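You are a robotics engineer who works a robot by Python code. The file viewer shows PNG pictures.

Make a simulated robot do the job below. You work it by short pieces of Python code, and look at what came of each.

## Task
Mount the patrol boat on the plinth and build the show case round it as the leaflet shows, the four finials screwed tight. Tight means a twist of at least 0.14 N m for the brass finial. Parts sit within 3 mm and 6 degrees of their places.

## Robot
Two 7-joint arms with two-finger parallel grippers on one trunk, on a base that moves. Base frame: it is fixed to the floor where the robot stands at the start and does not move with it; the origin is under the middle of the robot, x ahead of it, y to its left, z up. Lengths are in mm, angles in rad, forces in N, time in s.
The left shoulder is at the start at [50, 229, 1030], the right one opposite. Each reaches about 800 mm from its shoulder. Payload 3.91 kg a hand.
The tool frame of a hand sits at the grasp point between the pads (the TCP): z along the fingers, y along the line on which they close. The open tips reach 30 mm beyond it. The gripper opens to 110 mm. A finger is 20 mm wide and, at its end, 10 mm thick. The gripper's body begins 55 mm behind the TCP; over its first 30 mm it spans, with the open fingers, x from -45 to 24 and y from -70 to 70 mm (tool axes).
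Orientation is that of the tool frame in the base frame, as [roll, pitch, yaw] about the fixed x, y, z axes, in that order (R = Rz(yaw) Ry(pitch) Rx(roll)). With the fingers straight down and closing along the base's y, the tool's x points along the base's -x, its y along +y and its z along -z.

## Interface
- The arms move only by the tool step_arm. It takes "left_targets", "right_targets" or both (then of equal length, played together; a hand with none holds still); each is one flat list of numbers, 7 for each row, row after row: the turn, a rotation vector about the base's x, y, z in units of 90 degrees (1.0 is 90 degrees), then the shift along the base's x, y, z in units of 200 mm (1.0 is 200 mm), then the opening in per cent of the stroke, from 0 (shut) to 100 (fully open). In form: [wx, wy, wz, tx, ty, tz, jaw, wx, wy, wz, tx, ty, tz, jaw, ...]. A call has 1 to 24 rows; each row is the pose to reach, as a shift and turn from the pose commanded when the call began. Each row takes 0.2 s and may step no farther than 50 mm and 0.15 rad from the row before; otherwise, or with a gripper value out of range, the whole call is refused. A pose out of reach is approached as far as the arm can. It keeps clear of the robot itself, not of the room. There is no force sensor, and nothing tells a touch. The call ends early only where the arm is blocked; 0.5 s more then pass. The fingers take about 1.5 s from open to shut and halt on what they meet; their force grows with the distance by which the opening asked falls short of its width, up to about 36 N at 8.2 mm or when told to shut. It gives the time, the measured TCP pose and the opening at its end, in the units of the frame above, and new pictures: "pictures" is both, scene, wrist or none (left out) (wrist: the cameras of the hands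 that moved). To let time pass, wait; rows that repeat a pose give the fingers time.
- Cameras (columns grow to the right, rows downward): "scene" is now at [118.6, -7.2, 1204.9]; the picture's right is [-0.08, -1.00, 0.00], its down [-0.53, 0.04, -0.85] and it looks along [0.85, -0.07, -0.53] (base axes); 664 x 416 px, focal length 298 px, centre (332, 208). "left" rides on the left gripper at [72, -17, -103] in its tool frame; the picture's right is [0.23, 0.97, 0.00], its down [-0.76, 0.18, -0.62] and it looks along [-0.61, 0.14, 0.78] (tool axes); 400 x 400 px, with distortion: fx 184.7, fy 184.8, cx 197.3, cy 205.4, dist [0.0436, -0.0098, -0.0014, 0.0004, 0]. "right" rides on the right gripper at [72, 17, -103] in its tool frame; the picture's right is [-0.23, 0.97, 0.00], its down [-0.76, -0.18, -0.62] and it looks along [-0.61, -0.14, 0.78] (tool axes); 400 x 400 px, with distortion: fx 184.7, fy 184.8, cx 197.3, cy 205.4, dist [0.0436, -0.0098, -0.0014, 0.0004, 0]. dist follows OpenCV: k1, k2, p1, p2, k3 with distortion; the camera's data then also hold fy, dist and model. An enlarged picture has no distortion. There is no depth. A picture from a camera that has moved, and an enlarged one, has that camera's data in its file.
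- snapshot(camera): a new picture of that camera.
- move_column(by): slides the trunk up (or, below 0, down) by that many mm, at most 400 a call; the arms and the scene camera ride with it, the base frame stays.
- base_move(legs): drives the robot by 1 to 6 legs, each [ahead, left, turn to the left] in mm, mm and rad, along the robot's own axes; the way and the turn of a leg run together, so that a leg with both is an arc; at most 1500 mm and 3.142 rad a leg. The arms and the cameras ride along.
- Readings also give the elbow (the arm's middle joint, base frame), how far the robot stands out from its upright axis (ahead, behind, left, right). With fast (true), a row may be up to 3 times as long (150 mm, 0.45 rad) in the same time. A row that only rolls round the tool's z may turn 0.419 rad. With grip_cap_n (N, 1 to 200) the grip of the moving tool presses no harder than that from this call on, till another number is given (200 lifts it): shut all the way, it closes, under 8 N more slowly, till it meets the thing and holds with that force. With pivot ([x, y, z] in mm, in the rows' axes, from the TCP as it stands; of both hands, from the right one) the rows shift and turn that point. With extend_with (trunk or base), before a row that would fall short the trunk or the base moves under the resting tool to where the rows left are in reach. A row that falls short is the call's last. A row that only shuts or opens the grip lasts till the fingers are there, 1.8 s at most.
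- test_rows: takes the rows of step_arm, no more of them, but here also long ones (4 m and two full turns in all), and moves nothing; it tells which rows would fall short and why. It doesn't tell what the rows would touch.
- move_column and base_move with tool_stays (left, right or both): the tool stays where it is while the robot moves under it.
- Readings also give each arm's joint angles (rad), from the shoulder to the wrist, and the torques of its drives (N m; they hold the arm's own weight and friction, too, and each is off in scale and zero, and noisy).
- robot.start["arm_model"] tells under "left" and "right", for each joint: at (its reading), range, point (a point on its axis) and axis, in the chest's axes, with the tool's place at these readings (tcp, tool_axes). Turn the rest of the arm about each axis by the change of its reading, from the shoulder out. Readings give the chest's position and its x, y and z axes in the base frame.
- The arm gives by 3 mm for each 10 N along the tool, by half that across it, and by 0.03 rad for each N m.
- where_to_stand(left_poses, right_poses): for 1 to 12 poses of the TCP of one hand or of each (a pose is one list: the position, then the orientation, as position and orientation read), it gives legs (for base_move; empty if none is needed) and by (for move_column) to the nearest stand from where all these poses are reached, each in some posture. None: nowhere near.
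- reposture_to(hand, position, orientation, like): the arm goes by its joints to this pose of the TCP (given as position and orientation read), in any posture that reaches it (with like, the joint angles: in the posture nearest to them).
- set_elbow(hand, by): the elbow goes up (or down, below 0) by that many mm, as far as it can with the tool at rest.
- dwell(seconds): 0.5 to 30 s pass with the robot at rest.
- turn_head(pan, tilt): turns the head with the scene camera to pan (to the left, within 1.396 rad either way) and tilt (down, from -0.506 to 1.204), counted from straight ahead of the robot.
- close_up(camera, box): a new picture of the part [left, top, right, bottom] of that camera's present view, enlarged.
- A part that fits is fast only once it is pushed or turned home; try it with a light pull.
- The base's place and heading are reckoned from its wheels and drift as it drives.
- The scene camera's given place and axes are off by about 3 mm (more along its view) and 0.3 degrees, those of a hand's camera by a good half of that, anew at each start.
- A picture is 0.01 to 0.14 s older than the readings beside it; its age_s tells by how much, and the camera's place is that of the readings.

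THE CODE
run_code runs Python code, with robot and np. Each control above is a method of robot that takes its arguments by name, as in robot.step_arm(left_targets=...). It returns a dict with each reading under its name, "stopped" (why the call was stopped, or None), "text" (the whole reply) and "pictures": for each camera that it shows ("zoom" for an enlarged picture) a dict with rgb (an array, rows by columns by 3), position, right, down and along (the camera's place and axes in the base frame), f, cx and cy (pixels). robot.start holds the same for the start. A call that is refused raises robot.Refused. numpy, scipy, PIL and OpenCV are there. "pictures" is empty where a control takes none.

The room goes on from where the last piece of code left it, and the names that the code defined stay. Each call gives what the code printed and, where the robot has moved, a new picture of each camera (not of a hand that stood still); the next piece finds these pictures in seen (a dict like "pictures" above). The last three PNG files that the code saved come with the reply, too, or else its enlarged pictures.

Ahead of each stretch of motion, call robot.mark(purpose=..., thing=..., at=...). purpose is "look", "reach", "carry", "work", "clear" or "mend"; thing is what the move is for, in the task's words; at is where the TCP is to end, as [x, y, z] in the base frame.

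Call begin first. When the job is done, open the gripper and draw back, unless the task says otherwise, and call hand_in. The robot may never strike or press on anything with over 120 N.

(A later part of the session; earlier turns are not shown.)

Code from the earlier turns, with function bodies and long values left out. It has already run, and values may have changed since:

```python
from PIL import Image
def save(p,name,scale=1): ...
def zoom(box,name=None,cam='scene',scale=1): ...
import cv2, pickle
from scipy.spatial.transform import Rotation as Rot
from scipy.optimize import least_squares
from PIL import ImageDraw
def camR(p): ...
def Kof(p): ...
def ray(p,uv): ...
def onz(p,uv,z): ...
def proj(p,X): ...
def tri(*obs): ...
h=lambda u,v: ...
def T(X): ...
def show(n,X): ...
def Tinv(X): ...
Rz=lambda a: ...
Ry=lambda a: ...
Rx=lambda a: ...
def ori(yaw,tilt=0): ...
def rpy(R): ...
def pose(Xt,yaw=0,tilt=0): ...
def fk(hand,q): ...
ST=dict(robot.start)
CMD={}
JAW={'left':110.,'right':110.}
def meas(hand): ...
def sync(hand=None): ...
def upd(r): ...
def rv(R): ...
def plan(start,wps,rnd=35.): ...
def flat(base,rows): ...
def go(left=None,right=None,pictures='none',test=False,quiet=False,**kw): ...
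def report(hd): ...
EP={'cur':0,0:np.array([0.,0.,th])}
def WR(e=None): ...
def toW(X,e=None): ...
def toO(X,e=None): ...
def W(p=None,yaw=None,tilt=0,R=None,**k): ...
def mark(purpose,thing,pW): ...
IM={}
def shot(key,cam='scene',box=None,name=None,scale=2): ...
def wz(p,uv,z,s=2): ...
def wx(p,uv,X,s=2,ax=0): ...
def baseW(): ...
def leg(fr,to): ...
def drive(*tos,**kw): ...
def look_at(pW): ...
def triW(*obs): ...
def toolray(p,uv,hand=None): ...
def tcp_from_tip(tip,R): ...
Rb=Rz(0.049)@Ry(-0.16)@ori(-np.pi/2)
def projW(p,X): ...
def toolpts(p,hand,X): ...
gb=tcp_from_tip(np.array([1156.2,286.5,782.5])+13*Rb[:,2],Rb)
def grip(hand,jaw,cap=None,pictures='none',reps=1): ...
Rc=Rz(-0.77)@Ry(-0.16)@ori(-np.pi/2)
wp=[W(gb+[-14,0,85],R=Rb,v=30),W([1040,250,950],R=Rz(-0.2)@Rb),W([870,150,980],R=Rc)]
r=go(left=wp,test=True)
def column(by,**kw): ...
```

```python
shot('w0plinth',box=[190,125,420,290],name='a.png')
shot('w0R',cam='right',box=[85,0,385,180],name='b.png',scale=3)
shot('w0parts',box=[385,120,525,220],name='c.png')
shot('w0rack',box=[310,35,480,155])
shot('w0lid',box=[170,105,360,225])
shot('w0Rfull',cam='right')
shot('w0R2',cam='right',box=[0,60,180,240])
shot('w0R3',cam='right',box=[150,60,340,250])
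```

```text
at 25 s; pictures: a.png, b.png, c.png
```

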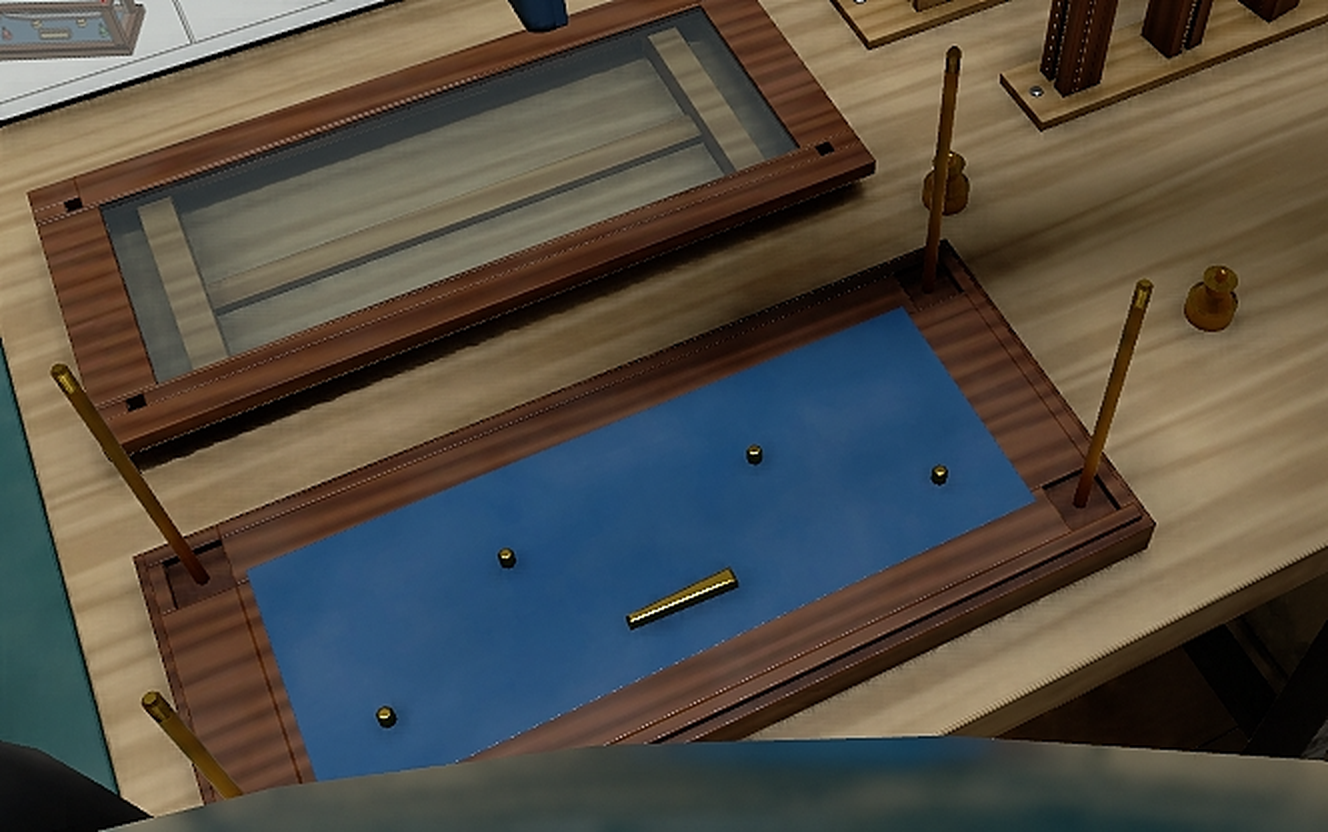

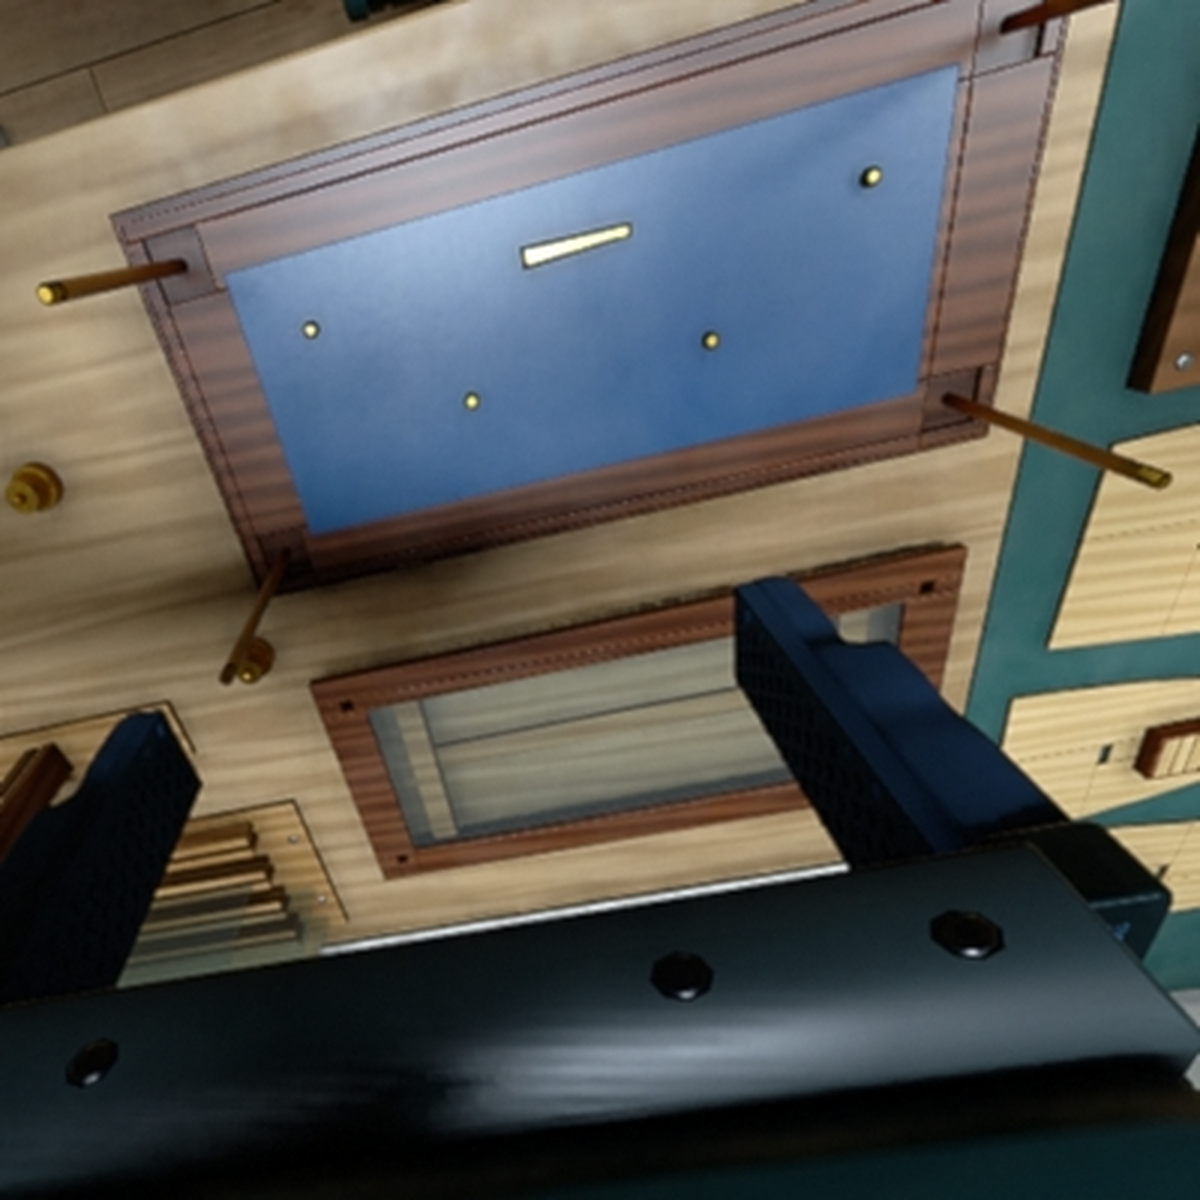

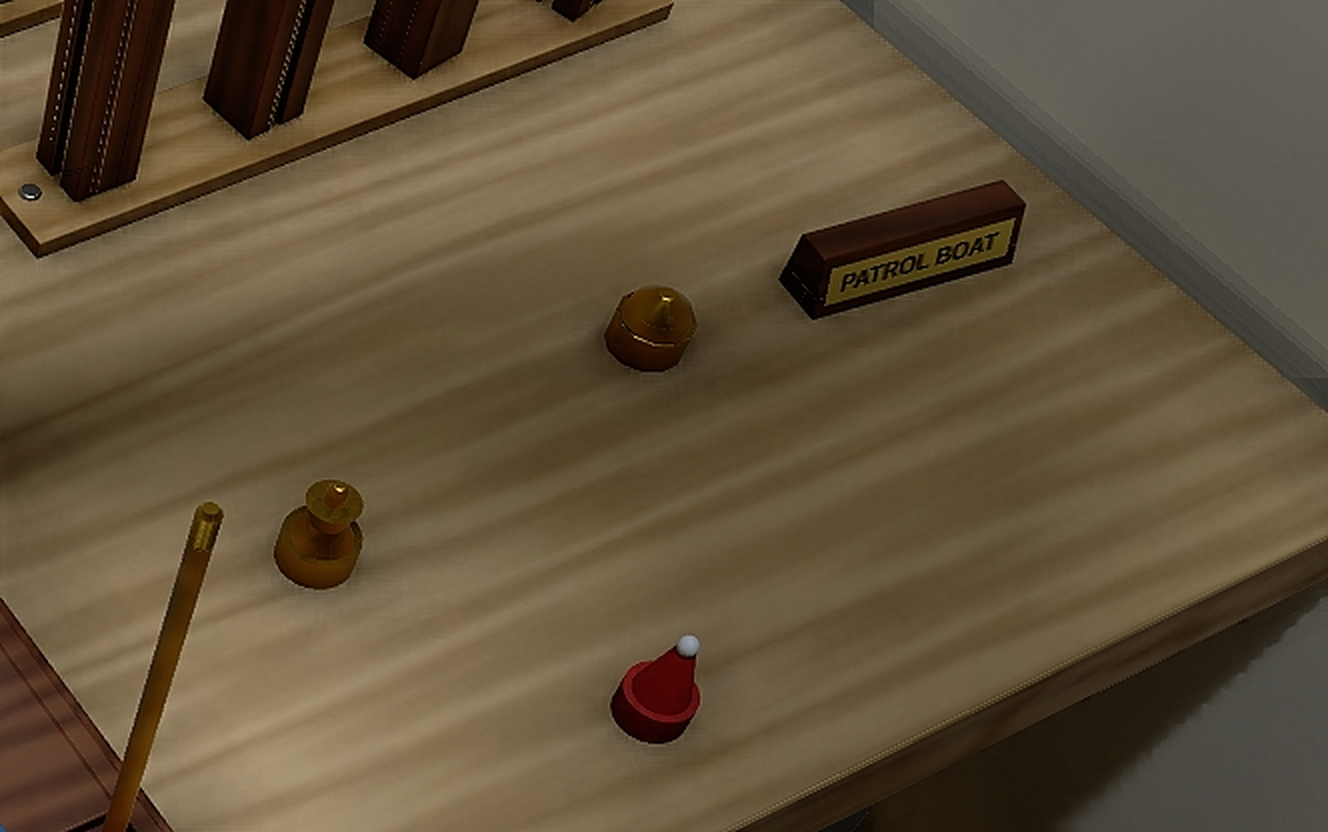

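```python
for k,p in IM.items():
    if p['cam']!='scene':
        st=p['st'];hd=p['cam'];P0=np.array(st[hd+'_position']);R=Rot.from_euler('xyz',st[hd+'_orientation']).as_matrix()
        q=st[hd+'_joint angles'];pf,Rf,_=fk(hd,q);C=np.array(st['chest axes']).T
        print(k,R.T@(p['position']-P0),rv(R.T@camR(p))*1000,'fk diff',C@pf+st['chest position']-P0,rv(C@Rf@R.T)*1000)
print(IM['w0R']['right'].tolist(),IM['w0R']['position'].tolist(),IM['w0R']['f'],IM['w0R']['cx'],IM['w0R']['cy'])
```

```text
s0L [  71.71  -15.8  -102.25] [-564.73 -449.67 1288.27] fk diff [ 0.95  1.75 -1.04] [-0.41  2.63  0.06]
s0R [  73.13   19.65 -103.8 ] [-479.34 -604.94 1721.25] fk diff [-0.76  2.88 -1.07] [-2.85 -0.98  1.9 ]
b0L [  72.65  -16.81 -101.56] [-566.45 -450.63 1286.88] fk diff [-1.27 -0.55 -0.8 ] [-1.76  0.06 -0.69]
b0R [  71.69   16.97 -103.14] [-478.51 -602.4  1722.83] fk diff [ 0.08  0.06 -0.47] [-1.2  -1.97  0.9 ]
b0Lfull [  72.65  -16.81 -101.56] [-566.45 -450.63 1286.88] fk diff [-1.27 -0.55 -0.8 ] [-1.76  0.06 -0.69]
b1L [  73.95  -16.92 -102.03] [-569.11 -452.31 1287.87] fk diff [-1.19 -0.21 -0.32] [-1.34 -0.32 -0.95]
b1Lfull [  73.95  -16.92 -102.03] [-569.11 -452.31 1287.87] fk diff [-1.19 -0.21 -0.32] [-1.34 -0.32 -0.95]
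b2L [  73.52  -15.16 -103.28] [-567.77 -449.92 1287.7 ] fk diff [-0.26  0.67  0.39] [-0.57 -0.11 -0.54]
b3L [  72.8   -16.33 -102.32] [-568.49 -447.76 1288.97] fk diff [-0.15 -0.39  0.14] [-0.11 -4.44 -0.63]
w0R [  73.41   18.26 -103.89] [-479.52 -603.58 1722.59] fk diff [0.99 0.05 0.39] [0.9  0.71 0.79]
w0Rfull [  73.41   18.26 -103.89] [-479.52 -603.58 1722.59] fk diff [0.99 0.05 0.39] [0.9  0.71 0.79]
w0R2 [  73.41   18.26 -103.89] [-479.52 -603.58 1722.59] fk diff [0.99 0.05 0.39] [0.9  0.71 0.79]
w0R3 [  73.41   18.26 -103.89] [-479.52 -603.58 1722.59] fk diff [0.99 0.05 0.39] [0.9  0.71 0.79]
[-0.074, 0.9972, 0.0007] [655.6, -52.8, 1137.4] 253.1 151.5 271.5
at 25 s; pictures: none, as the robot has not moved
```

```python
from scipy.ndimage import map_coordinates, gaussian_filter, label as cclabel
MOUNT={c:np.zeros(6) for c in ['scene','left','right']}
def gkey(p): return (p['cam'],p['ep'],tuple(np.round(p['position'],1)),tuple(np.round(p['along'],4)))
GP={}  # per view correction
def campose(p,mount=None,g=None,E=None):
    m=MOUNT[p['cam']] if mount is None else mount
    g=GP.get(gkey(p),np.zeros(6)) if g is None else g
    E=EP[p['ep']] if E is None else E
    if '_R' not in p: p['_R']=camR(p)
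    R=p['_R'];d=m+g
    o=np.array(p['position'])+R@d[:3];R=R@cv2.Rodrigues(np.array(d[3:],float)*1e-3)[0]
    c,s=np.cos(E[2]),np.sin(E[2]);Z=np.array([[c,s,0],[-s,c,0],[0,0,1]])
    return Z@(o-[E[0],E[1],0]),Z@R
def pj(p,X,cp=None):
    o,R=cp or campose(p);c=(np.atleast_2d(np.array(X,float))-o)@R
    if p.get('dist') is not None: return cv2.projectPoints(c,np.zeros(3),np.zeros(3),Kof(p),np.array(p['dist'],float))[0].reshape(-1,2)
    return np.c_[p['cx']+p['f']*c[:,0]/c[:,2],p['cy']+p['f']*c[:,1]/c[:,2]]
def nrm(p,uv):
    uv=np.atleast_2d(np.array(uv,float))
    if p.get('dist') is not None: n=cv2.undistortPoints(uv.reshape(-1,1,2),Kof(p),np.array(p['dist'],float)).reshape(-1,2)
    else: n=(uv-[p['cx'],p['cy']])/p['f']
    return np.c_[n,np.ones(len(n))]
def rayW(k,uv,s=1):
    p=IM[k] if isinstance(k,str) else k;o,R=campose(p);d=R@nrm(p,np.array(uv)/s)[0];return o,d/np.linalg.norm(d)
def hit(k,uv,val,s=2,ax=2):
    o,d=rayW(k,uv,s);return o+d*(val-o[ax])/d[ax]
def triW(*obs):
    A=np.zeros((3,3));b=np.zeros(3);rs=[]
    for k,uv,s in obs:
        o,d=rayW(k,uv,s);M=np.eye(3)-np.outer(d,d);A+=M;b+=M@o;rs.append((o,M))
    X=np.linalg.solve(A,b); return X,[round(float(np.linalg.norm(M@(X-o))),1) for o,M in rs]
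CX,CY=671.,-198.
MD=dict(a=50.5,b=132.,z=783.)
def bluec(MD_=None):
    m=MD_ or MD;return np.array([[CX-m['a'],CY+m['b'],m['z']],[CX-m['a'],CY-m['b'],m['z']],[CX+m['a'],CY-m['b'],m['z']],[CX+m['a'],CY+m['b'],m['z']]]) # FL FR BR BL
def samp(img,uv): return map_coordinates(img,[uv[...,1]-.5,uv[...,0]-.5],order=1,mode='nearest')
def blue_edges(p,srch=10,n=24):
    rgb=p['rgb'].astype(float);H,Wd=rgb.shape[:2];bl=gaussian_filter(rgb[...,2]-rgb[...,0],.6);lum=rgb.mean(2);C=bluec();out=[]
    cp=campose(p)
    for e in range(4):
        A,B=C[e],C[(e+1)%4];inw=np.array([CX,CY,A[2]])-(A+B)/2;inw/=np.linalg.norm(inw)
        for t in np.linspace(.03,.97,n if e%2==0 else n//2):
            X=A+(B-A)*t
            if ((X-cp[0])@cp[1])[2]<30: continue
            u0,u1,u2=pj(p,[X,X+(B-A)*.002,X+inw*.5],cp);tg=(u1-u0)/np.linalg.norm(u1-u0);nn=np.array([-tg[1],tg[0]]);nn*=np.sign(nn@(u2-u0))
            if not(8<u0[0]<Wd-8 and 8<u0[1]<H-8): continue
            s=np.arange(-srch-5,srch+5.01,.25);g=u0+s[:,None,None]*nn+np.arange(-2,3)[None,:,None]*tg
            pr=samp(bl,g).mean(1);L=samp(lum,g).mean(1);dp=np.gradient(pr);dp[:20]=0;dp[-20:]=0;i=dp.argmax()
            lo,hi=pr[i-18:i-10].mean(),pr[i+10:i+18].mean()
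            if i<21 or i>len(s)-22 or hi<22 or lo>-4 or L[i+10:i+18].mean()<35: continue
            mid=(lo+hi)/2;seg=pr[i-10:i+11];j=np.nonzero((seg[:-1]<mid)&(seg[1:]>=mid))[0]
            if len(j)!=1: continue
            j=j[0];ss=s[i-10+j]+.25*(mid-seg[j])/(seg[j+1]-seg[j]);out.append((e,u0+ss*nn))
    return out
def overlay(k,name,pts=(),lines=(),uvs=(),scale=2,crop=None):
    p=IM[k] if isinstance(k,str) else k;im=Image.fromarray(p['rgb']).resize((int(p['rgb'].shape[1]*scale),int(p['rgb'].shape[0]*scale)),Image.LANCZOS);d=ImageDraw.Draw(im)
    for L in lines:
        L=np.array(L,float);u=pj(p,L)*scale;d.line([tuple(x) for x in u],fill=(0,255,0),width=1)
    for u in (list(pj(p,pts)) if len(pts) else []): u=u*scale;d.line([u[0]-4,u[1],u[0]+4,u[1]],fill=(255,0,255));d.line([u[0],u[1]-4,u[0],u[1]+4],fill=(255,0,255))
    for u in uvs: u=np.array(u)*scale;d.ellipse([u[0]-2,u[1]-2,u[0]+2,u[1]+2],outline=(255,255,0))
    if crop: im=im.crop(crop)
    im.save(name)
# manual first points
MAN={ 's0plinth':(2,dict(FL=(240,593),BL=(190,404),FR=(1056,400),BR=(929,246),pL=(316,516),pA=(469,405),pB=(751,343),pR=(951,369),hBL=(64,130),hFL=(95,274),hFR=(863,127),hBR=(760,10))),
 's2plinth':(2,dict(FL=(156,522),FR=(1034,638),BR=(913,435),pL=(236,480),pA=(394,431),pB=(690,468),pR=(912,567),hBL=(88,90),hFL=(92,216),hFR=(860,297),hBR=(769,154),s1=(891,160),s2=(940,224),s3=(1153,362))),
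 'b0plinth':(2,dict(BL=(490,477),BR=(1246,462),pA=(801,577),pB=(1099,571),hBL=(265,80),hFL=(347,271),hFR=(1072,257),hBR=(883,71),s1=(949,43),s2=(1034,120),s3=(1306,273))),
 'b3plinth':(2,dict(BL=(386,503),BR=(788,239),FL=(540,661),pL=(553,576),pA=(590,449),pB=(737,345),pR=(874,332),hBL=(122,286),hFL=(236,407),hFR=(677,157),hBR=(548,81),s1=(583,46),s2=(641,77))),
 'b3rack':(2,dict(s1=(288,538),s2=(394,598),s3=(672,659),hFR=(462,747),hBR=(220,606))),
 's0rack':(2,dict(s1=(105,572),s2=(185,653),s3=(484,775),hFR=(93,798))),
 'w0plinth':(2,dict(BL=(247,570),BR=(902,307),FR=(1035,500),pL=(386,717),pA=(506,558),pB=(754,454),pR=(939,474),hBL=(73,204),hFL=(136,402),hFR=(824,149),s3=(1036,92))),
 'w0R':(3,dict(FR=(226,274),FL=(958,64),BL=(917,391),BR=(311,535),pL=(871,177),pA=(711,341),pB=(472,401),pR=(311,329),hFL=(927,587),hFR=(347,707),hBR=(402,859),s2=(293,839),s1=(321,899))),
 's0L':(2,dict(FL=(583,189),BL=(629,366),FR=(34,220),pR=(116,265),hFL=(696,486))),
}
OBS={k:{n:np.array(uv)/s for n,uv in d.items()} for k,(s,d) in MAN.items()}
EDG={}
PT={}
for n in sorted({n for d in OBS.values() for n in d}-{'FL','FR','BL','BR'}): PT[n]=triW(*[(k,d[n],1) for k,d in OBS.items() if n in d])[0]
def bundle(keys=None,verbose=True):
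    keys=keys or sorted(set(OBS)|set(EDG));names=sorted(PT);gs=sorted({gkey(IM[k]) for k in keys});eps=sorted({IM[k]['ep'] for k in keys});cams=['scene','left','right']
    x0=np.r_[MD['a'],MD['b'],MD['z'],np.concatenate([PT[n] for n in names]),np.concatenate([MOUNT[c] for c in cams]),np.concatenate([EP[e]*[1,1,1000] for e in eps]),np.concatenate([GP.get(g,np.zeros(6)) for g in gs])]
    def un(x):
        md=dict(a=x[0],b=x[1],z=x[2]);i=3;pt={n:x[i+3*j:i+3*j+3] for j,n in enumerate(names)};i+=3*len(names)
        mo={c:x[i+6*j:i+6*j+6] for j,c in enumerate(cams)};i+=18;ep={e:x[i+3*j:i+3*j+3]/[1,1,1000] for j,e in enumerate(eps)};i+=3*len(eps)
        return md,pt,mo,ep,{g:x[i+6*j:i+6*j+6] for j,g in enumerate(gs)}
    NE={k:(np.array([e for e,u in EDG[k]]),nrm(IM[k],[u for e,u in EDG[k]])) for k in keys if len(EDG.get(k,[]))}
    def res(x,det=False):
        md,pt,mo,ep,gp=un(x);C=bluec(md);pt=dict(pt,FL=C[0],FR=C[1],BR=C[2],BL=C[3]);r=[];D={}
        for k in keys:
            p=IM[k];cp=campose(p,mo[p['cam']],gp[gkey(p)],ep[p['ep']]);a=b=np.zeros(0)
            if OBS.get(k): a=(pj(p,[pt[n] for n in OBS[k]],cp)-np.array(list(OBS[k].values()))).ravel();r.append(a/.6)
            if k in NE:
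                c=(C-cp[0])@cp[1];l=np.cross(c,np.roll(c,-1,0));l/=np.linalg.norm(l[:,:2],axis=1)[:,None];b=(l[NE[k][0]]*NE[k][1]).sum(1)*p['f'];r.append(b/.7)
            D[k]=(a,b)
        if det: return D
        r=np.concatenate(r);r=np.sign(r)*np.sqrt(2*4*(np.sqrt(1+r*r/4)-1));r=[r]
        r+=[mo['scene']/[3,3,4,5,5,5],mo['left']/[1.7,1.7,2,3,3,3],mo['right']/[1.7,1.7,2,3,3,3]]+[gp[g]/[.8,.8,.8,1.5,1.5,1.5] for g in gs]
        return np.concatenate(r)
    s=least_squares(res,x0,method='lm');md,pt,mo,ep,gp=un(s.x);MD.update(md);PT.update(pt);MOUNT.update(mo);EP.update(ep);GP.update(gp)
    if verbose:
        print(MD,MOUNT,{e:EP[e]*[1,1,1000] for e in eps},sep='\n')
        for n in names: print(n,PT[n]-[CX,CY,0],end='; ')
        print()
        for k,(a,b) in res(s.x,True).items(): print(k,'pts',len(a)//2,round(float(np.sqrt(np.mean(a**2))),2) if len(a) else '-','edg',len(b),round(float(np.sqrt(np.mean(b**2))),2) if len(b) else '-',GP[gkey(IM[k])])
bundle(verbose=False)
for k in list(OBS)+['s1plinth','b0R','w0R3','w0R2']:
    if 'rack' not in k: EDG[k]=blue_edges(IM[k],6)
bundle()
overlay('w0R','a.png',pts=list(PT.values()),uvs=[u for e,u in EDG['w0R']],scale=3)
```

```text
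{'a': np.float64(50.1091027454907), 'b': np.float64(131.36339635677155), 'z': np.float64(783.3398510961661)}
{'scene': array([-0.99, -0.85,  7.16, -0.95,  1.89,  1.18]), 'left': array([-1.02,  1.02, -0.79, -1.19,  0.43, -0.29]), 'right': array([ 0.4 , -0.33,  0.5 , -0.24,  2.13,  0.1 ])}
{0: array([  1.46,  -2.66, 289.66]), 1: array([ -5.5 ,  -0.85, 276.6 ]), 2: array([ -8.01,  -3.78, 296.08])}
hBL [251.97 150.15 783.09]; hBR [ 253.63 -143.15  782.52]; hFL [139.33 149.86 783.34]; hFR [ 140.86 -143.5   782.88]; pA [ 12.11  48.18 786.05]; pB [ 12.3  -48.31 785.77]; pL [-26.08 104.34 786.08]; pR [ -26.08 -104.25  786.18]; s1 [ 293.46 -212.1   764.6 ]; s2 [ 237.52 -212.18  764.76]; s3 [ 145.46 -254.99  764.82]; 
b0R pts 0 - edg 57 0.1 [ 0.24 -0.1  -0.08  0.04  0.48 -0.12]
b0plinth pts 11 0.29 edg 56 0.12 [-0.21  0.09  0.24  0.04  0.05  0.41]
b3plinth pts 13 0.46 edg 68 0.58 [ 0.52 -0.1   0.03 -0.67  0.58 -0.32]
b3rack pts 5 0.26 edg 0 - [ 0.52 -0.1   0.03 -0.67  0.58 -0.32]
s0L pts 5 0.69 edg 49 0.13 [-0.23  0.23 -0.13 -0.3   0.11 -0.07]
s0plinth pts 12 0.55 edg 72 0.09 [ 0.07 -0.13  0.01 -0.24  0.57  0.03]
s0rack pts 4 0.19 edg 0 - [ 0.07 -0.13  0.01 -0.24  0.57  0.03]
s1plinth pts 0 - edg 72 0.33 [-0.18 -0.09  0.07  0.22 -0.63 -0.25]
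s2plinth pts 14 0.29 edg 72 0.3 [-0.16 -0.17 -0.28  0.46 -0.42  0.47]
w0R pts 13 0.38 edg 63 0.13 [-0.15  0.03  0.16 -0.09  0.06  0.14]
w0R2 pts 0 - edg 18 0.1 [-0.15  0.03  0.16 -0.09  0.06  0.14]
w0R3 pts 0 - edg 36 0.11 [-0.15  0.03  0.16 -0.09  0.06  0.14]
w0plinth pts 11 0.33 edg 68 0.7 [-0.12  0.33  0.22  0.11  0.03 -0.23]
at 25 s; pictures: a.png
```

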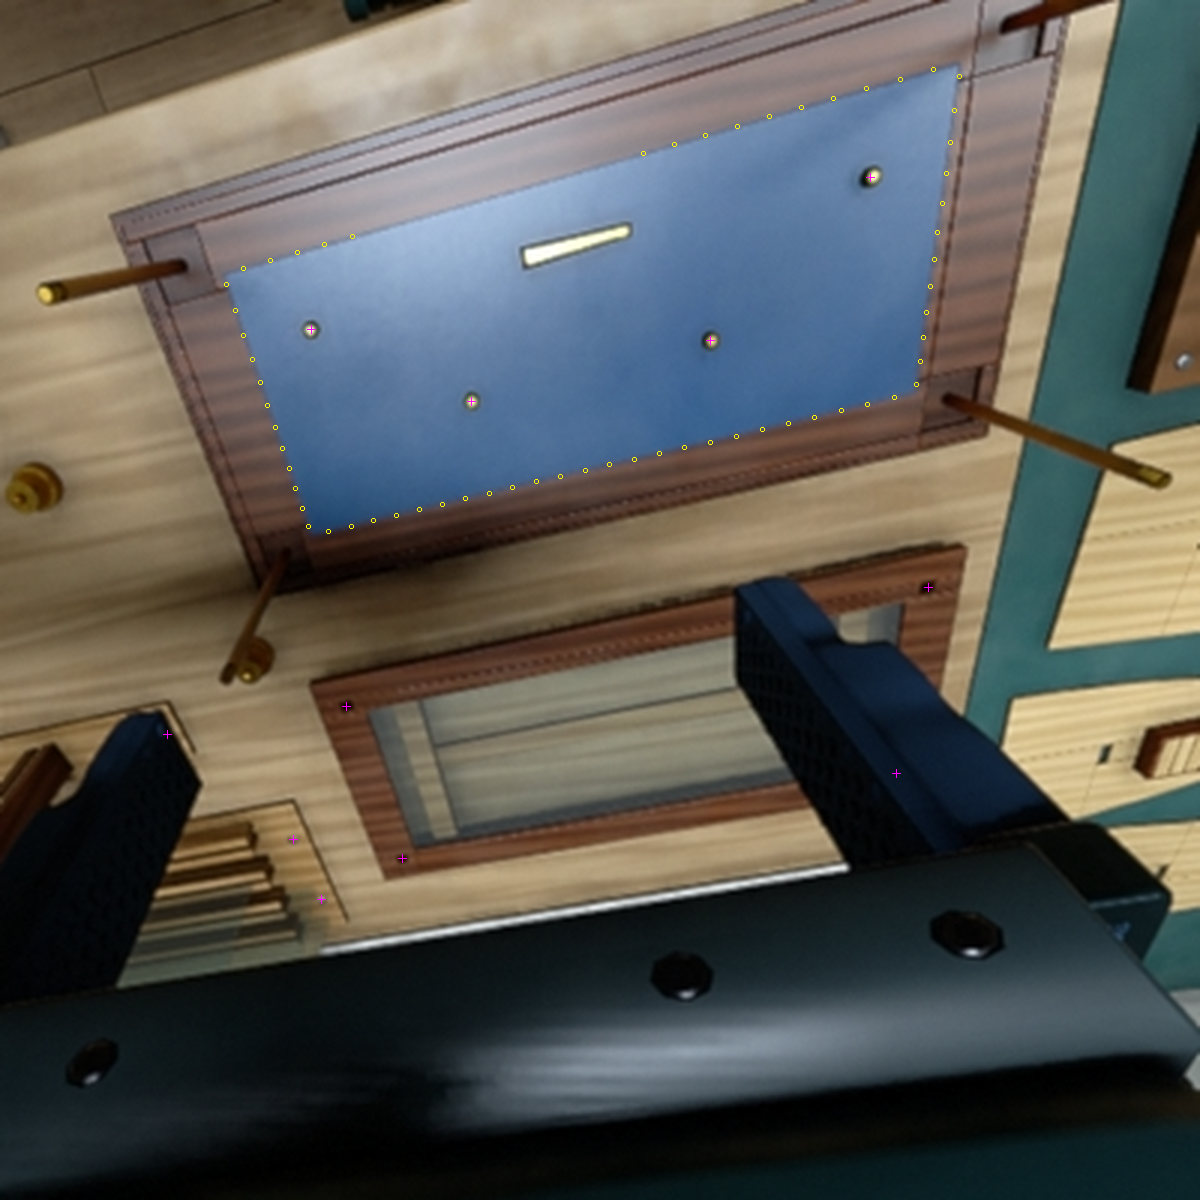

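```python
C0=np.array([CX,CY,0])
def t(n,*obs):
    X,e=triW(*obs);print(n,X,'rel',X-C0,e);return X
t('rodFR top',('s0plinth',(1141,66),2),('s2plinth',(1286,339),2),('w0plinth',(1145,286),2),('w0R',(46,293),3))
t('rodBL top',('s0plinth',(74,69),2),('s2plinth',(152,49),2),('w0plinth',(59,371),2),('w0R',(1166,480),3),('b0plinth',(538,218),2),('b3plinth',(310,297),2))
t('rodFL top',('s0plinth',(121,259),2),('s2plinth',(166,219),2),('w0plinth',(151,699),2),('b0plinth',(767,598),2),('b3plinth',(517,484),2))
t('rodBR top',('s2plinth',(1093,135),2),('w0plinth',(954,51),2),('b3rack',(740,498),2),('w0R',(226,680),3))
t('ped1 top',('s0plinth',(999,132),2),('s2plinth',(1019,347),2),('b3rack',(629,724),2),('b0plinth',(1251,311),2),('w0R',(247,676),3))
t('ped2 top',('s0plinth',(1290,231),2),('w0parts',(339,488),2),('s2right',(1023,692),2),('w0R',(20,498),3))
t('red top',('w0parts',(688,645),2),('b3plinth',(1151,209),2))
t('green top',('s0rack',(621,275),2),('b3rack',(500,237),2),('s2right',(989,203),2))
t('plinth bottom FL',('s0plinth',(139,746),2),('b3plinth',(518,803),2),('s2plinth',(40,609),2))
t('plinth top FL',('s0plinth',(128,697),2),('b3plinth',(517,771),2),('s2plinth',(44,567),2))
t('lid FR top',('s0plinth',(916,138),2),('s2plinth',(919,325),2),('b3rack',(535,751),2),('w0plinth',(876,161),2),('w0R',(310,686),3))
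t('lid FR bot',('s0plinth',(915,154),2),('s2plinth',(912,340),2),('b3rack',(533,769),2),('w0plinth',(873,174),2))
t('lid BL top',('s0plinth',(20,120),2),('b3lid',(71,470),2),('w0plinth',(27,192),2))
t('lid inner BL',('b3lid',(186,468),2),('w0plinth',(100,208),2),('s2plinth',(109,97),2))
t('lid inner FR',('b3lid',(1108,249),2),('w0plinth',(797,149),2),('s2plinth',(828,287),2))
t('rack FL bottom',('s0rack',(195,721),2),('b3rack',(432,653),2),('w0plinth',(868,49),2))
t('postrack FL bottom',('s0rack',(490,830),2),('w0parts',(40,258),2),('s2plinth',(1146,399),2))
t('fin3 top',('s0rack',(291,319),2),('b3rack',(288,305),2),('s2right',(712,174),2))
for i,(a,b) in enumerate([((583,372),(748,350)),((784,340),(857,301)),((970,307),(951,255)),((1155,280),(1043,212))]): t('post%d top'%(i+1),('s0rack',a,2),('b3rack',b,2))
save(IM['w0rack'],'a.png',2);save(IM['w0R2'],'b.png',3)
```

```text
rodFR top [ 614.56 -344.3   904.31] rel [ -56.44 -146.3   904.31] [0.2, 0.1, 0.1, 0.2]
rodBL top [726.92 -51.47 904.14] rel [ 55.92 146.53 904.14] [0.4, 0.1, 0.2, 0.5, 0.5, 0.3]
rodFL top [615.07 -51.63 904.04] rel [-55.93 146.37 904.04] [0.5, 0.3, 0.2, 0.3, 0.2]
rodBR top [ 727.22 -344.01  904.33] rel [  56.22 -146.01  904.33] [0.4, 0.3, 0.4, 0.2]
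ped1 top [ 781.47 -385.14  786.81] rel [ 110.47 -187.14  786.81] [1.0, 0.3, 0.3, 0.6, 0.4]
ped2 top [ 676.43 -449.97  787.6 ] rel [   5.43 -251.97  787.6 ] [0.9, 0.6, 0.3, 1.5]
red top [ 603.   -496.82  785.16] rel [ -68.   -298.82  785.16] [0.2, 0.2]
green top [1069.07 -637.75  785.55] rel [ 398.07 -439.75  785.55] [0.5, 0.2, 0.3]
plinth bottom FL [595.57 -32.   760.66] rel [-75.43 166.   760.66] [0.5, 0.3, 0.4]
plinth top FL [596.98 -32.2  778.38] rel [-74.02 165.8  778.38] [1.0, 1.8, 1.1]
lid FR top [ 795.44 -357.    783.03] rel [ 124.44 -159.    783.03] [0.2, 0.1, 0.3, 0.5, 0.6]
lid FR bot [ 794.9  -356.48  776.3 ] rel [ 123.9  -158.48  776.3 ] [0.2, 0.2, 0.1, 0.4]
lid BL top [939.34 -32.17 782.48] rel [268.34 165.83 782.48] [0.4, 0.2, 0.4]
lid inner BL [916.78 -57.02 783.31] rel [245.78 140.98 783.31] [0.5, 0.7, 0.2]
lid inner FR [ 816.39 -331.09  783.27] rel [ 145.39 -133.09  783.27] [0.2, 0.6, 0.5]
rack FL bottom [ 880.17 -400.36  759.55] rel [ 209.17 -202.36  759.55] [0.2, 0.3, 0.4]
postrack FL bottom [ 797.1  -444.61  760.26] rel [ 126.1  -246.61  760.26] [0.4, 0.3, 0.6]
fin3 top [1090.93 -528.52  778.61] rel [ 419.93 -330.52  778.61] [0.7, 0.2, 0.8]
post1 top [ 818.67 -472.39  872.13] rel [ 147.67 -274.39  872.13] [0.3, 0.3]
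post2 top [ 816.88 -527.99  872.83] rel [ 145.88 -329.99  872.83] [0.1, 0.1]
post3 top [ 817.39 -582.78  873.28] rel [ 146.39 -384.78  873.28] [0.1, 0.1]
post4 top [ 816.9  -639.    873.17] rel [ 145.9  -441.    873.17] [0.1, 0.1]
at 25 s; pictures: a.png, b.png
```

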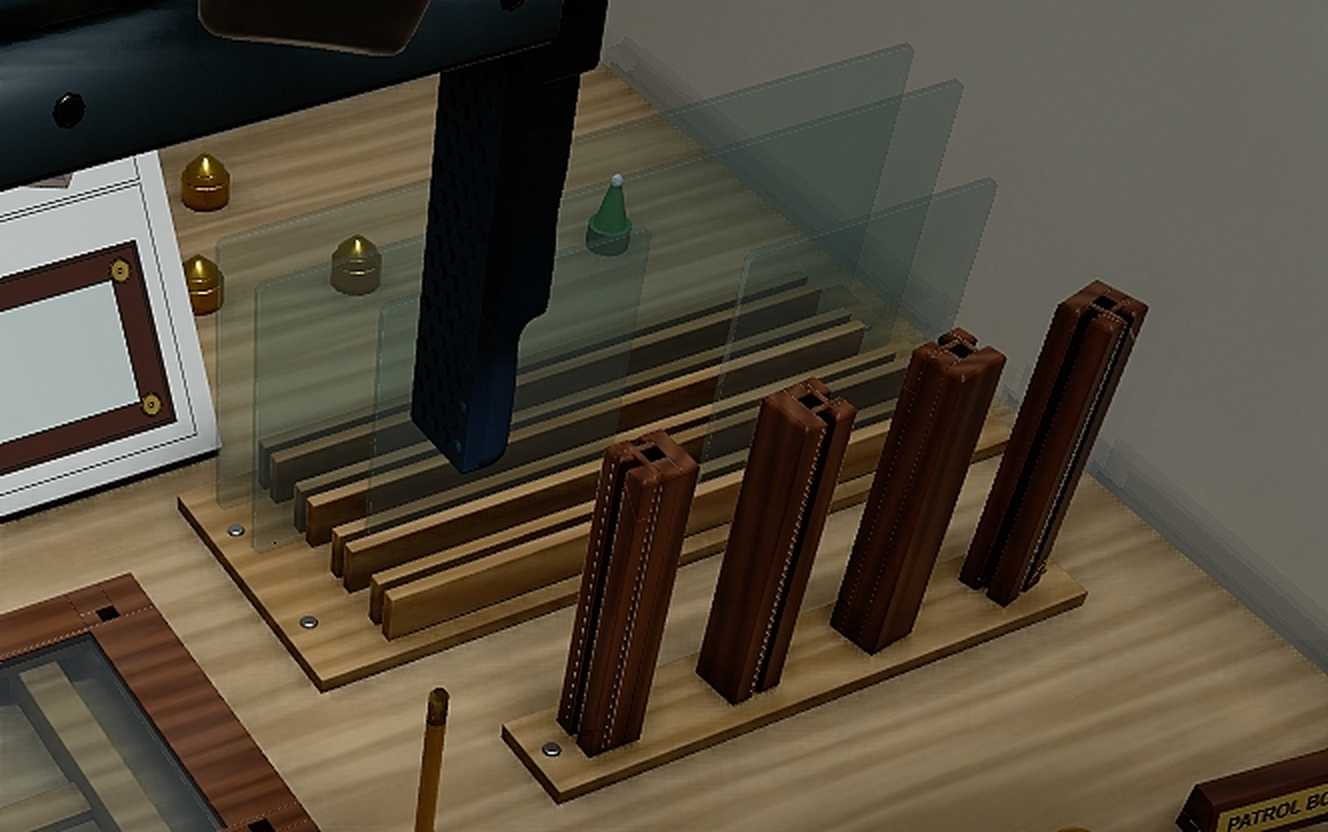

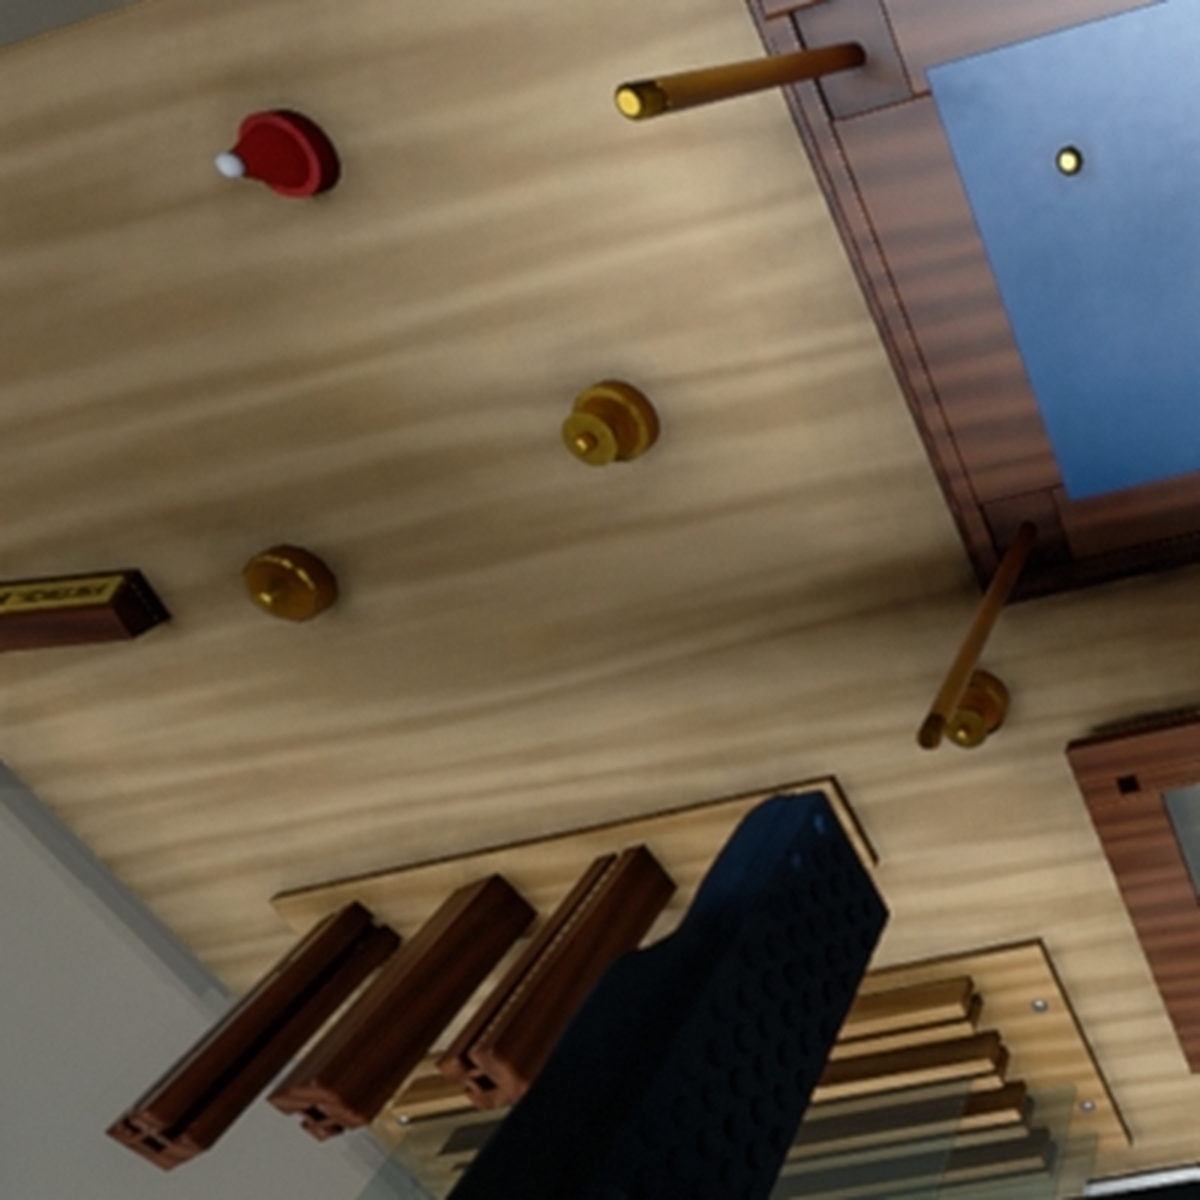

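```python
def t_(*obs): return triW(*obs)
for n,a,b in [('long1 TL',(90,207),(262,260)),('long1 TR',(957,90),(766,75)),('long2 TL',(131,241),(318,287)),('long2 TR',(1014,118),(822,93)),('short1 TL',(276,260),(439,292)),('short1 TR',(613,213),(636,210)),('short2 TL',(726,238),(723,216)),('short2 TR',(1044,190),(895,149))]:
    t(n,('s0rack',a,2),('b3rack',b,2))
t('fin1',('s0rack',(113,246),2),('w0rack',(205,154),2));t('fin2',('s0rack',(92,327),2),('w0rack',(202,256),2));t('fin3',('s0rack',(291,319),2),('w0rack',(358,235),2))
t('fin4',('w0parts',(668,296),2),('w0R2',(268,584),3))
t('leaf BR',('s0rack',(97,505),2),('b3rack',(236,482),2),('w0rack',(219,447),2))
t('leaf TR',('s2full',(1099,190),2),('b0full',(1157,196),2),('b3full',(593,93),2));t('leaf TL',('s2full',(808,180),2),('b0full',(795,197),2),('b3full',(245,151),2))
print('wall',hit('w0parts',(900,55),760),hit('w0parts',(1320,405),760),hit('w0rack',(603,68),760),hit('b3rack',(378,162),760))
print('plate',[hit('w0parts',uv,760) for uv in [(814,319),(1013,261),(780,277)]])
def circ(c,r,z,n=40): a=np.linspace(0,2*np.pi,n+1);return np.c_[c[0]+r*np.cos(a),c[1]+r*np.sin(a),np.full(n+1,z)]
def zat(key,cam,X,half,name=None,scale=2):
    """enlarged picture round world point X; half in px of the plain picture"""
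    f=shot('tmp',cam=cam);u=pj(f,X)[0];hw=half*(664/416 if cam=='scene' else 1)
    return shot(key,cam=cam,box=[max(u[0]-hw,0),max(u[1]-half,0),min(u[0]+hw,f['rgb'].shape[1]),min(u[1]+half,f['rgb'].shape[0])],name=name,scale=scale)
def crop_at(k,X,half,scale,lines=(),pts=()):
    p=IM[k];u=pj(p,X)[0]*scale;hs=half*scale;overlay(k,'_t.png',lines=lines,pts=pts,scale=scale,crop=(int(u[0]-hs),int(u[1]-hs),int(u[0]+hs),int(u[1]+hs)));im=Image.open('_t.png').copy();import os;os.remove('_t.png');return im
def hcat(ims,name):
    H=max(i.height for i in ims);o=Image.new('RGB',(sum(i.width for i in ims),H));x=0
    for i in ims: o.paste(i,(x,0));x+=i.width
    o.save(name)
PED=[(9,0),(9,8),(6,22),(2,28)]
def rings(c,z0,prof): return [circ(c,r,z0+z) for r,z in prof]
c1=(781.5,-385.1);c2=(676.4,-450)
hcat([crop_at('b3rack',[*c1,774],30,7,rings(c1,760,PED)),crop_at('w0parts',[*c2,774],35,6,rings(c2,760,PED)),crop_at('s2right',[*c2,774],30,7,rings(c2,760,PED))],'a.png')
```

```text
long1 TL [ 980.44 -410.36  868.15] rel [ 309.44 -212.36  868.15] [0.3, 0.3]
long1 TR [ 978.17 -690.53  868.6 ] rel [ 307.17 -492.53  868.6 ] [0.1, 0.1]
long2 TL [ 952.2  -410.33  867.82] rel [ 281.2  -212.33  867.82] [0.1, 0.1]
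long2 TR [ 950.56 -691.26  868.36] rel [ 279.56 -493.26  868.36] [0.1, 0.1]
short1 TL [ 922.64 -439.07  868.11] rel [ 251.64 -241.07  868.11] [0.6, 0.6]
short1 TR [ 921.43 -540.35  869.  ] rel [ 250.43 -342.35  869.  ] [0.1, 0.1]
short2 TL [ 899.33 -562.85  866.88] rel [ 228.33 -364.85  866.88] [0.5, 0.5]
short2 TR [ 894.49 -661.39  868.7 ] rel [ 223.49 -463.39  868.7 ] [0.1, 0.1]
fin1 [1176.49 -502.9   777.01] rel [ 505.49 -304.9   777.01] [0.4, 0.4]
fin2 [1106.21 -466.08  779.02] rel [ 435.21 -268.08  779.02] [0.3, 0.3]
fin3 [1095.06 -531.39  776.49] rel [ 424.06 -333.39  776.49] [0.1, 0.1]
fin4 [ 692.5  -563.68  785.23] rel [  21.5  -365.68  785.23] [1.6, 1.6]
leaf BR [1013.4  -428.18  762.15] rel [ 342.4  -230.18  762.15] [0.3, 0.4, 0.7]
leaf TR [1158.65 -425.2  1025.57] rel [ 487.65 -227.2  1025.57] [0.9, 0.4, 0.7]
leaf TL [1151.19   -4.47 1027.71] rel [ 480.19  193.53 1027.71] [1.4, 1.0, 1.8]
wall [ 754.76 -714.8   760.  ] [ 600.79 -717.11  760.  ] [1187.94 -711.05  760.  ] [1214.17 -707.29  760.  ]
plate [array([ 684.2 , -619.46,  760.  ]), array([ 676.54, -683.26,  760.  ]), array([ 700.48, -621.92,  760.  ])]
at 25 s; pictures: a.png
```

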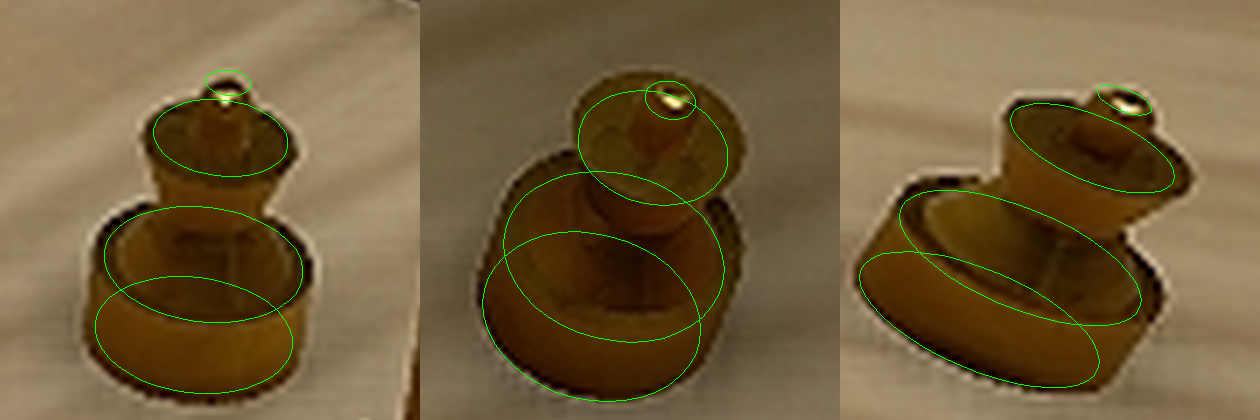

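```python
PED=[(10,0),(10,8),(7,22),(2.3,26.5)]
def boxpts(lo,hi,d=4):
    g=[np.linspace(a,b,max(2,int(np.ceil((b-a)/d))+1)) for a,b in zip(lo,hi)];P=np.stack(np.meshgrid(*g,indexing='ij'),-1).reshape(-1,3)
    return P[(np.isclose(P,lo)|np.isclose(P,hi)).any(1)]
def cylpts(c,r,z0,z1,d=4): return np.concatenate([circ(c,r,z,max(8,int(r*1.6))) for z in np.linspace(z0,z1,max(2,int((z1-z0)/d)+1))]+[[[c[0],c[1],z1]]])
ROD={'FL':(CX-56,CY+146.2),'FR':(CX-56,CY-146.2),'BL':(CX+56,CY+146.2),'BR':(CX+56,CY-146.2)}
OB={'rod'+k:cylpts(c,2.6,780,905.5) for k,c in ROD.items()}
OB['plinth']=boxpts([596,-364,760],[746,-32,783],5);OB['lid']=boxpts([795,-357,776],[940,-32,783],5)
POST0=[(818,-472.4),(817,-528),(817,-583),(817,-639)]
for i,c in enumerate(POST0): OB['post%d'%(i+1)]=cylpts(c,15,764,873)
OB['postrack']=boxpts([797,-668,760],[836,-444,765],6);OB['rack']=boxpts([882,-690,760],[992,-402,765],8)
for n,X,a,b in [('long1',979.5,-691,-410),('long2',951.5,-691,-410),('short1',922,-541,-439),('short2',895,-662,-561)]: OB[n]=boxpts([X-1.5,a,765],[X+1.5,b,868.5],5)
OB['slots']=boxpts([888,-680,765],[987,-422,782],8)
u,v=np.meshgrid(np.linspace(0,1,60),np.linspace(0,1,80));OB['leaflet']=np.c_[1013+144*u.ravel(),-429+425*v.ravel(),760+267*u.ravel()]
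for n,c,r,hh in [('ped1',(781.5,-385.1),10,28),('ped2',(677,-451),10,28),('red',(603,-497),9,28),('green',(1069,-638),9,28),('fin1',(1173,-501),10,20),('fin2',(1106,-466),10,20),('fin3',(1091,-528.5),10,20),('fin4',(696,-566),10,20)]: OB[n]=cylpts(c,r,760,760+hh)
OB['plate']=boxpts([677,-686,760],[701,-619,780])
def handboxes(hand,jaw):
    j=jaw/2;B={}
    for s,nm in((1,'+'),(-1,'-')):
        for n,xx,y1,z0,z1 in [('tip',10,10,10,30),('fing',11,19,-55,10),('car',12,22,-66,-50)]:
            B[n+nm]=([-xx,min(s*j,s*(j+y1)),z0],[xx,max(s*j,s*(j+y1)),z1])
    cy=19 if hand=='right' else -19
    B.update(rail=([-24,-56,-72],[24,56,-55]),body=([-26,-61,-106],[26,61,-72]),block=([-46,-40,-110],[-24,40,-66]),flange=([-37,-37,-160],[37,37,-106]),wrist=([-48,-48,-240],[48,48,-160]),cam=([60,cy-20,-135],[102,cy+20,-91]),brack=([30,cy/2-15,-145],[70,cy/2+15,-112]))
    return B
def clear(hand,p,R,jaw,skip=(),top=3):
    out=[];B=handboxes(hand,jaw)
    for n,P in OB.items():
        if n in skip: continue
        Q=(P-p)@R
        if np.linalg.norm(Q-[0,0,-90],axis=1).min()>230: continue
        out.append(min((float(np.linalg.norm(np.maximum(np.maximum(np.array(lo)-Q,Q-np.array(hi)),0),axis=1).min()),n,b) for b,(lo,hi) in B.items()))
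    for b,(lo,hi) in B.items():
        V=np.array([[x,y,z] for x in(lo[0],hi[0]) for y in(lo[1],hi[1]) for z in(lo[2],hi[2])])@R.T+p
        out+=[(float(V[:,1].min()+712),'wallR',b),(float(1210-V[:,0].max()),'wallB',b),(float(V[:,2].min()-760),'table',b)]
    return sorted(out)[:top] if top else out
def check(hand,wps,skip=(),top=5):
    rows=plan((*CMD[hand],JAW[hand]),wps);prev=(*CMD[hand],JAW[hand]);best={}
    for i,q in enumerate(rows):
        for u in (.34,.67,1):
            p=prev[0]+(q[0]-prev[0])*u;R=Rot.from_rotvec(rv(q[1]@prev[1].T)*u).as_matrix()@prev[1]
            for d,n,b in clear(hand,toW(p),WR().T@R,max(q[2],prev[2]),skip,0):
                if d<best.get(n,(1e9,))[0]: best[n]=(round(d,1),b,i)
        prev=q
    print('clear:',sorted([(v[0],n,v[1],v[2]) for n,v in best.items()])[:top],'of',len(rows));return min(v[0] for v in best.values())
def safe_go(hand,wps,skip=(),lim=3,**kw):
    c=check(hand,wps,skip);r=go(**{hand:wps},test=True)
    assert c>=lim,'too close';assert 'every row' in r['text'],'reach'
    return go(**{hand:wps},**kw)
mark('reach','pedestal',[677,-451,791.5])
safe_go('right',[W([680,-435,965],yaw=0,jaw=36),W([677,-451,830],yaw=0,v=35)])
p=zat('p2a','right',[677,-451,774],50);shot('p2afull',cam='right')
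overlay('p2a','a.png',lines=rings((677,-451),760,PED),scale=2.5)
```

```text
clear: [(14.4, 'ped2', 'tip-', 9), (40.0, 'table', 'tip-', 9), (48.5, 'rodBR', 'body', 9), (55.3, 'rodFR', 'body', 9), (58.9, 'red', 'tip-', 9)] of 10
10 rows: every row is in reach
right W [ 679.04 -449.71  830.6 ] err [2.04 1.29 0.6 ] rot err [-0.59 -0.    0.51] width 35.9 
  q [1.115, 1.372, -1.391, 2.042, -1.773, 1.374, -2.452] elbowW [ 437. -619. 1084.] chest z 1115.8 t 27.1
at 27 s; pictures: scene, right, a.png
```

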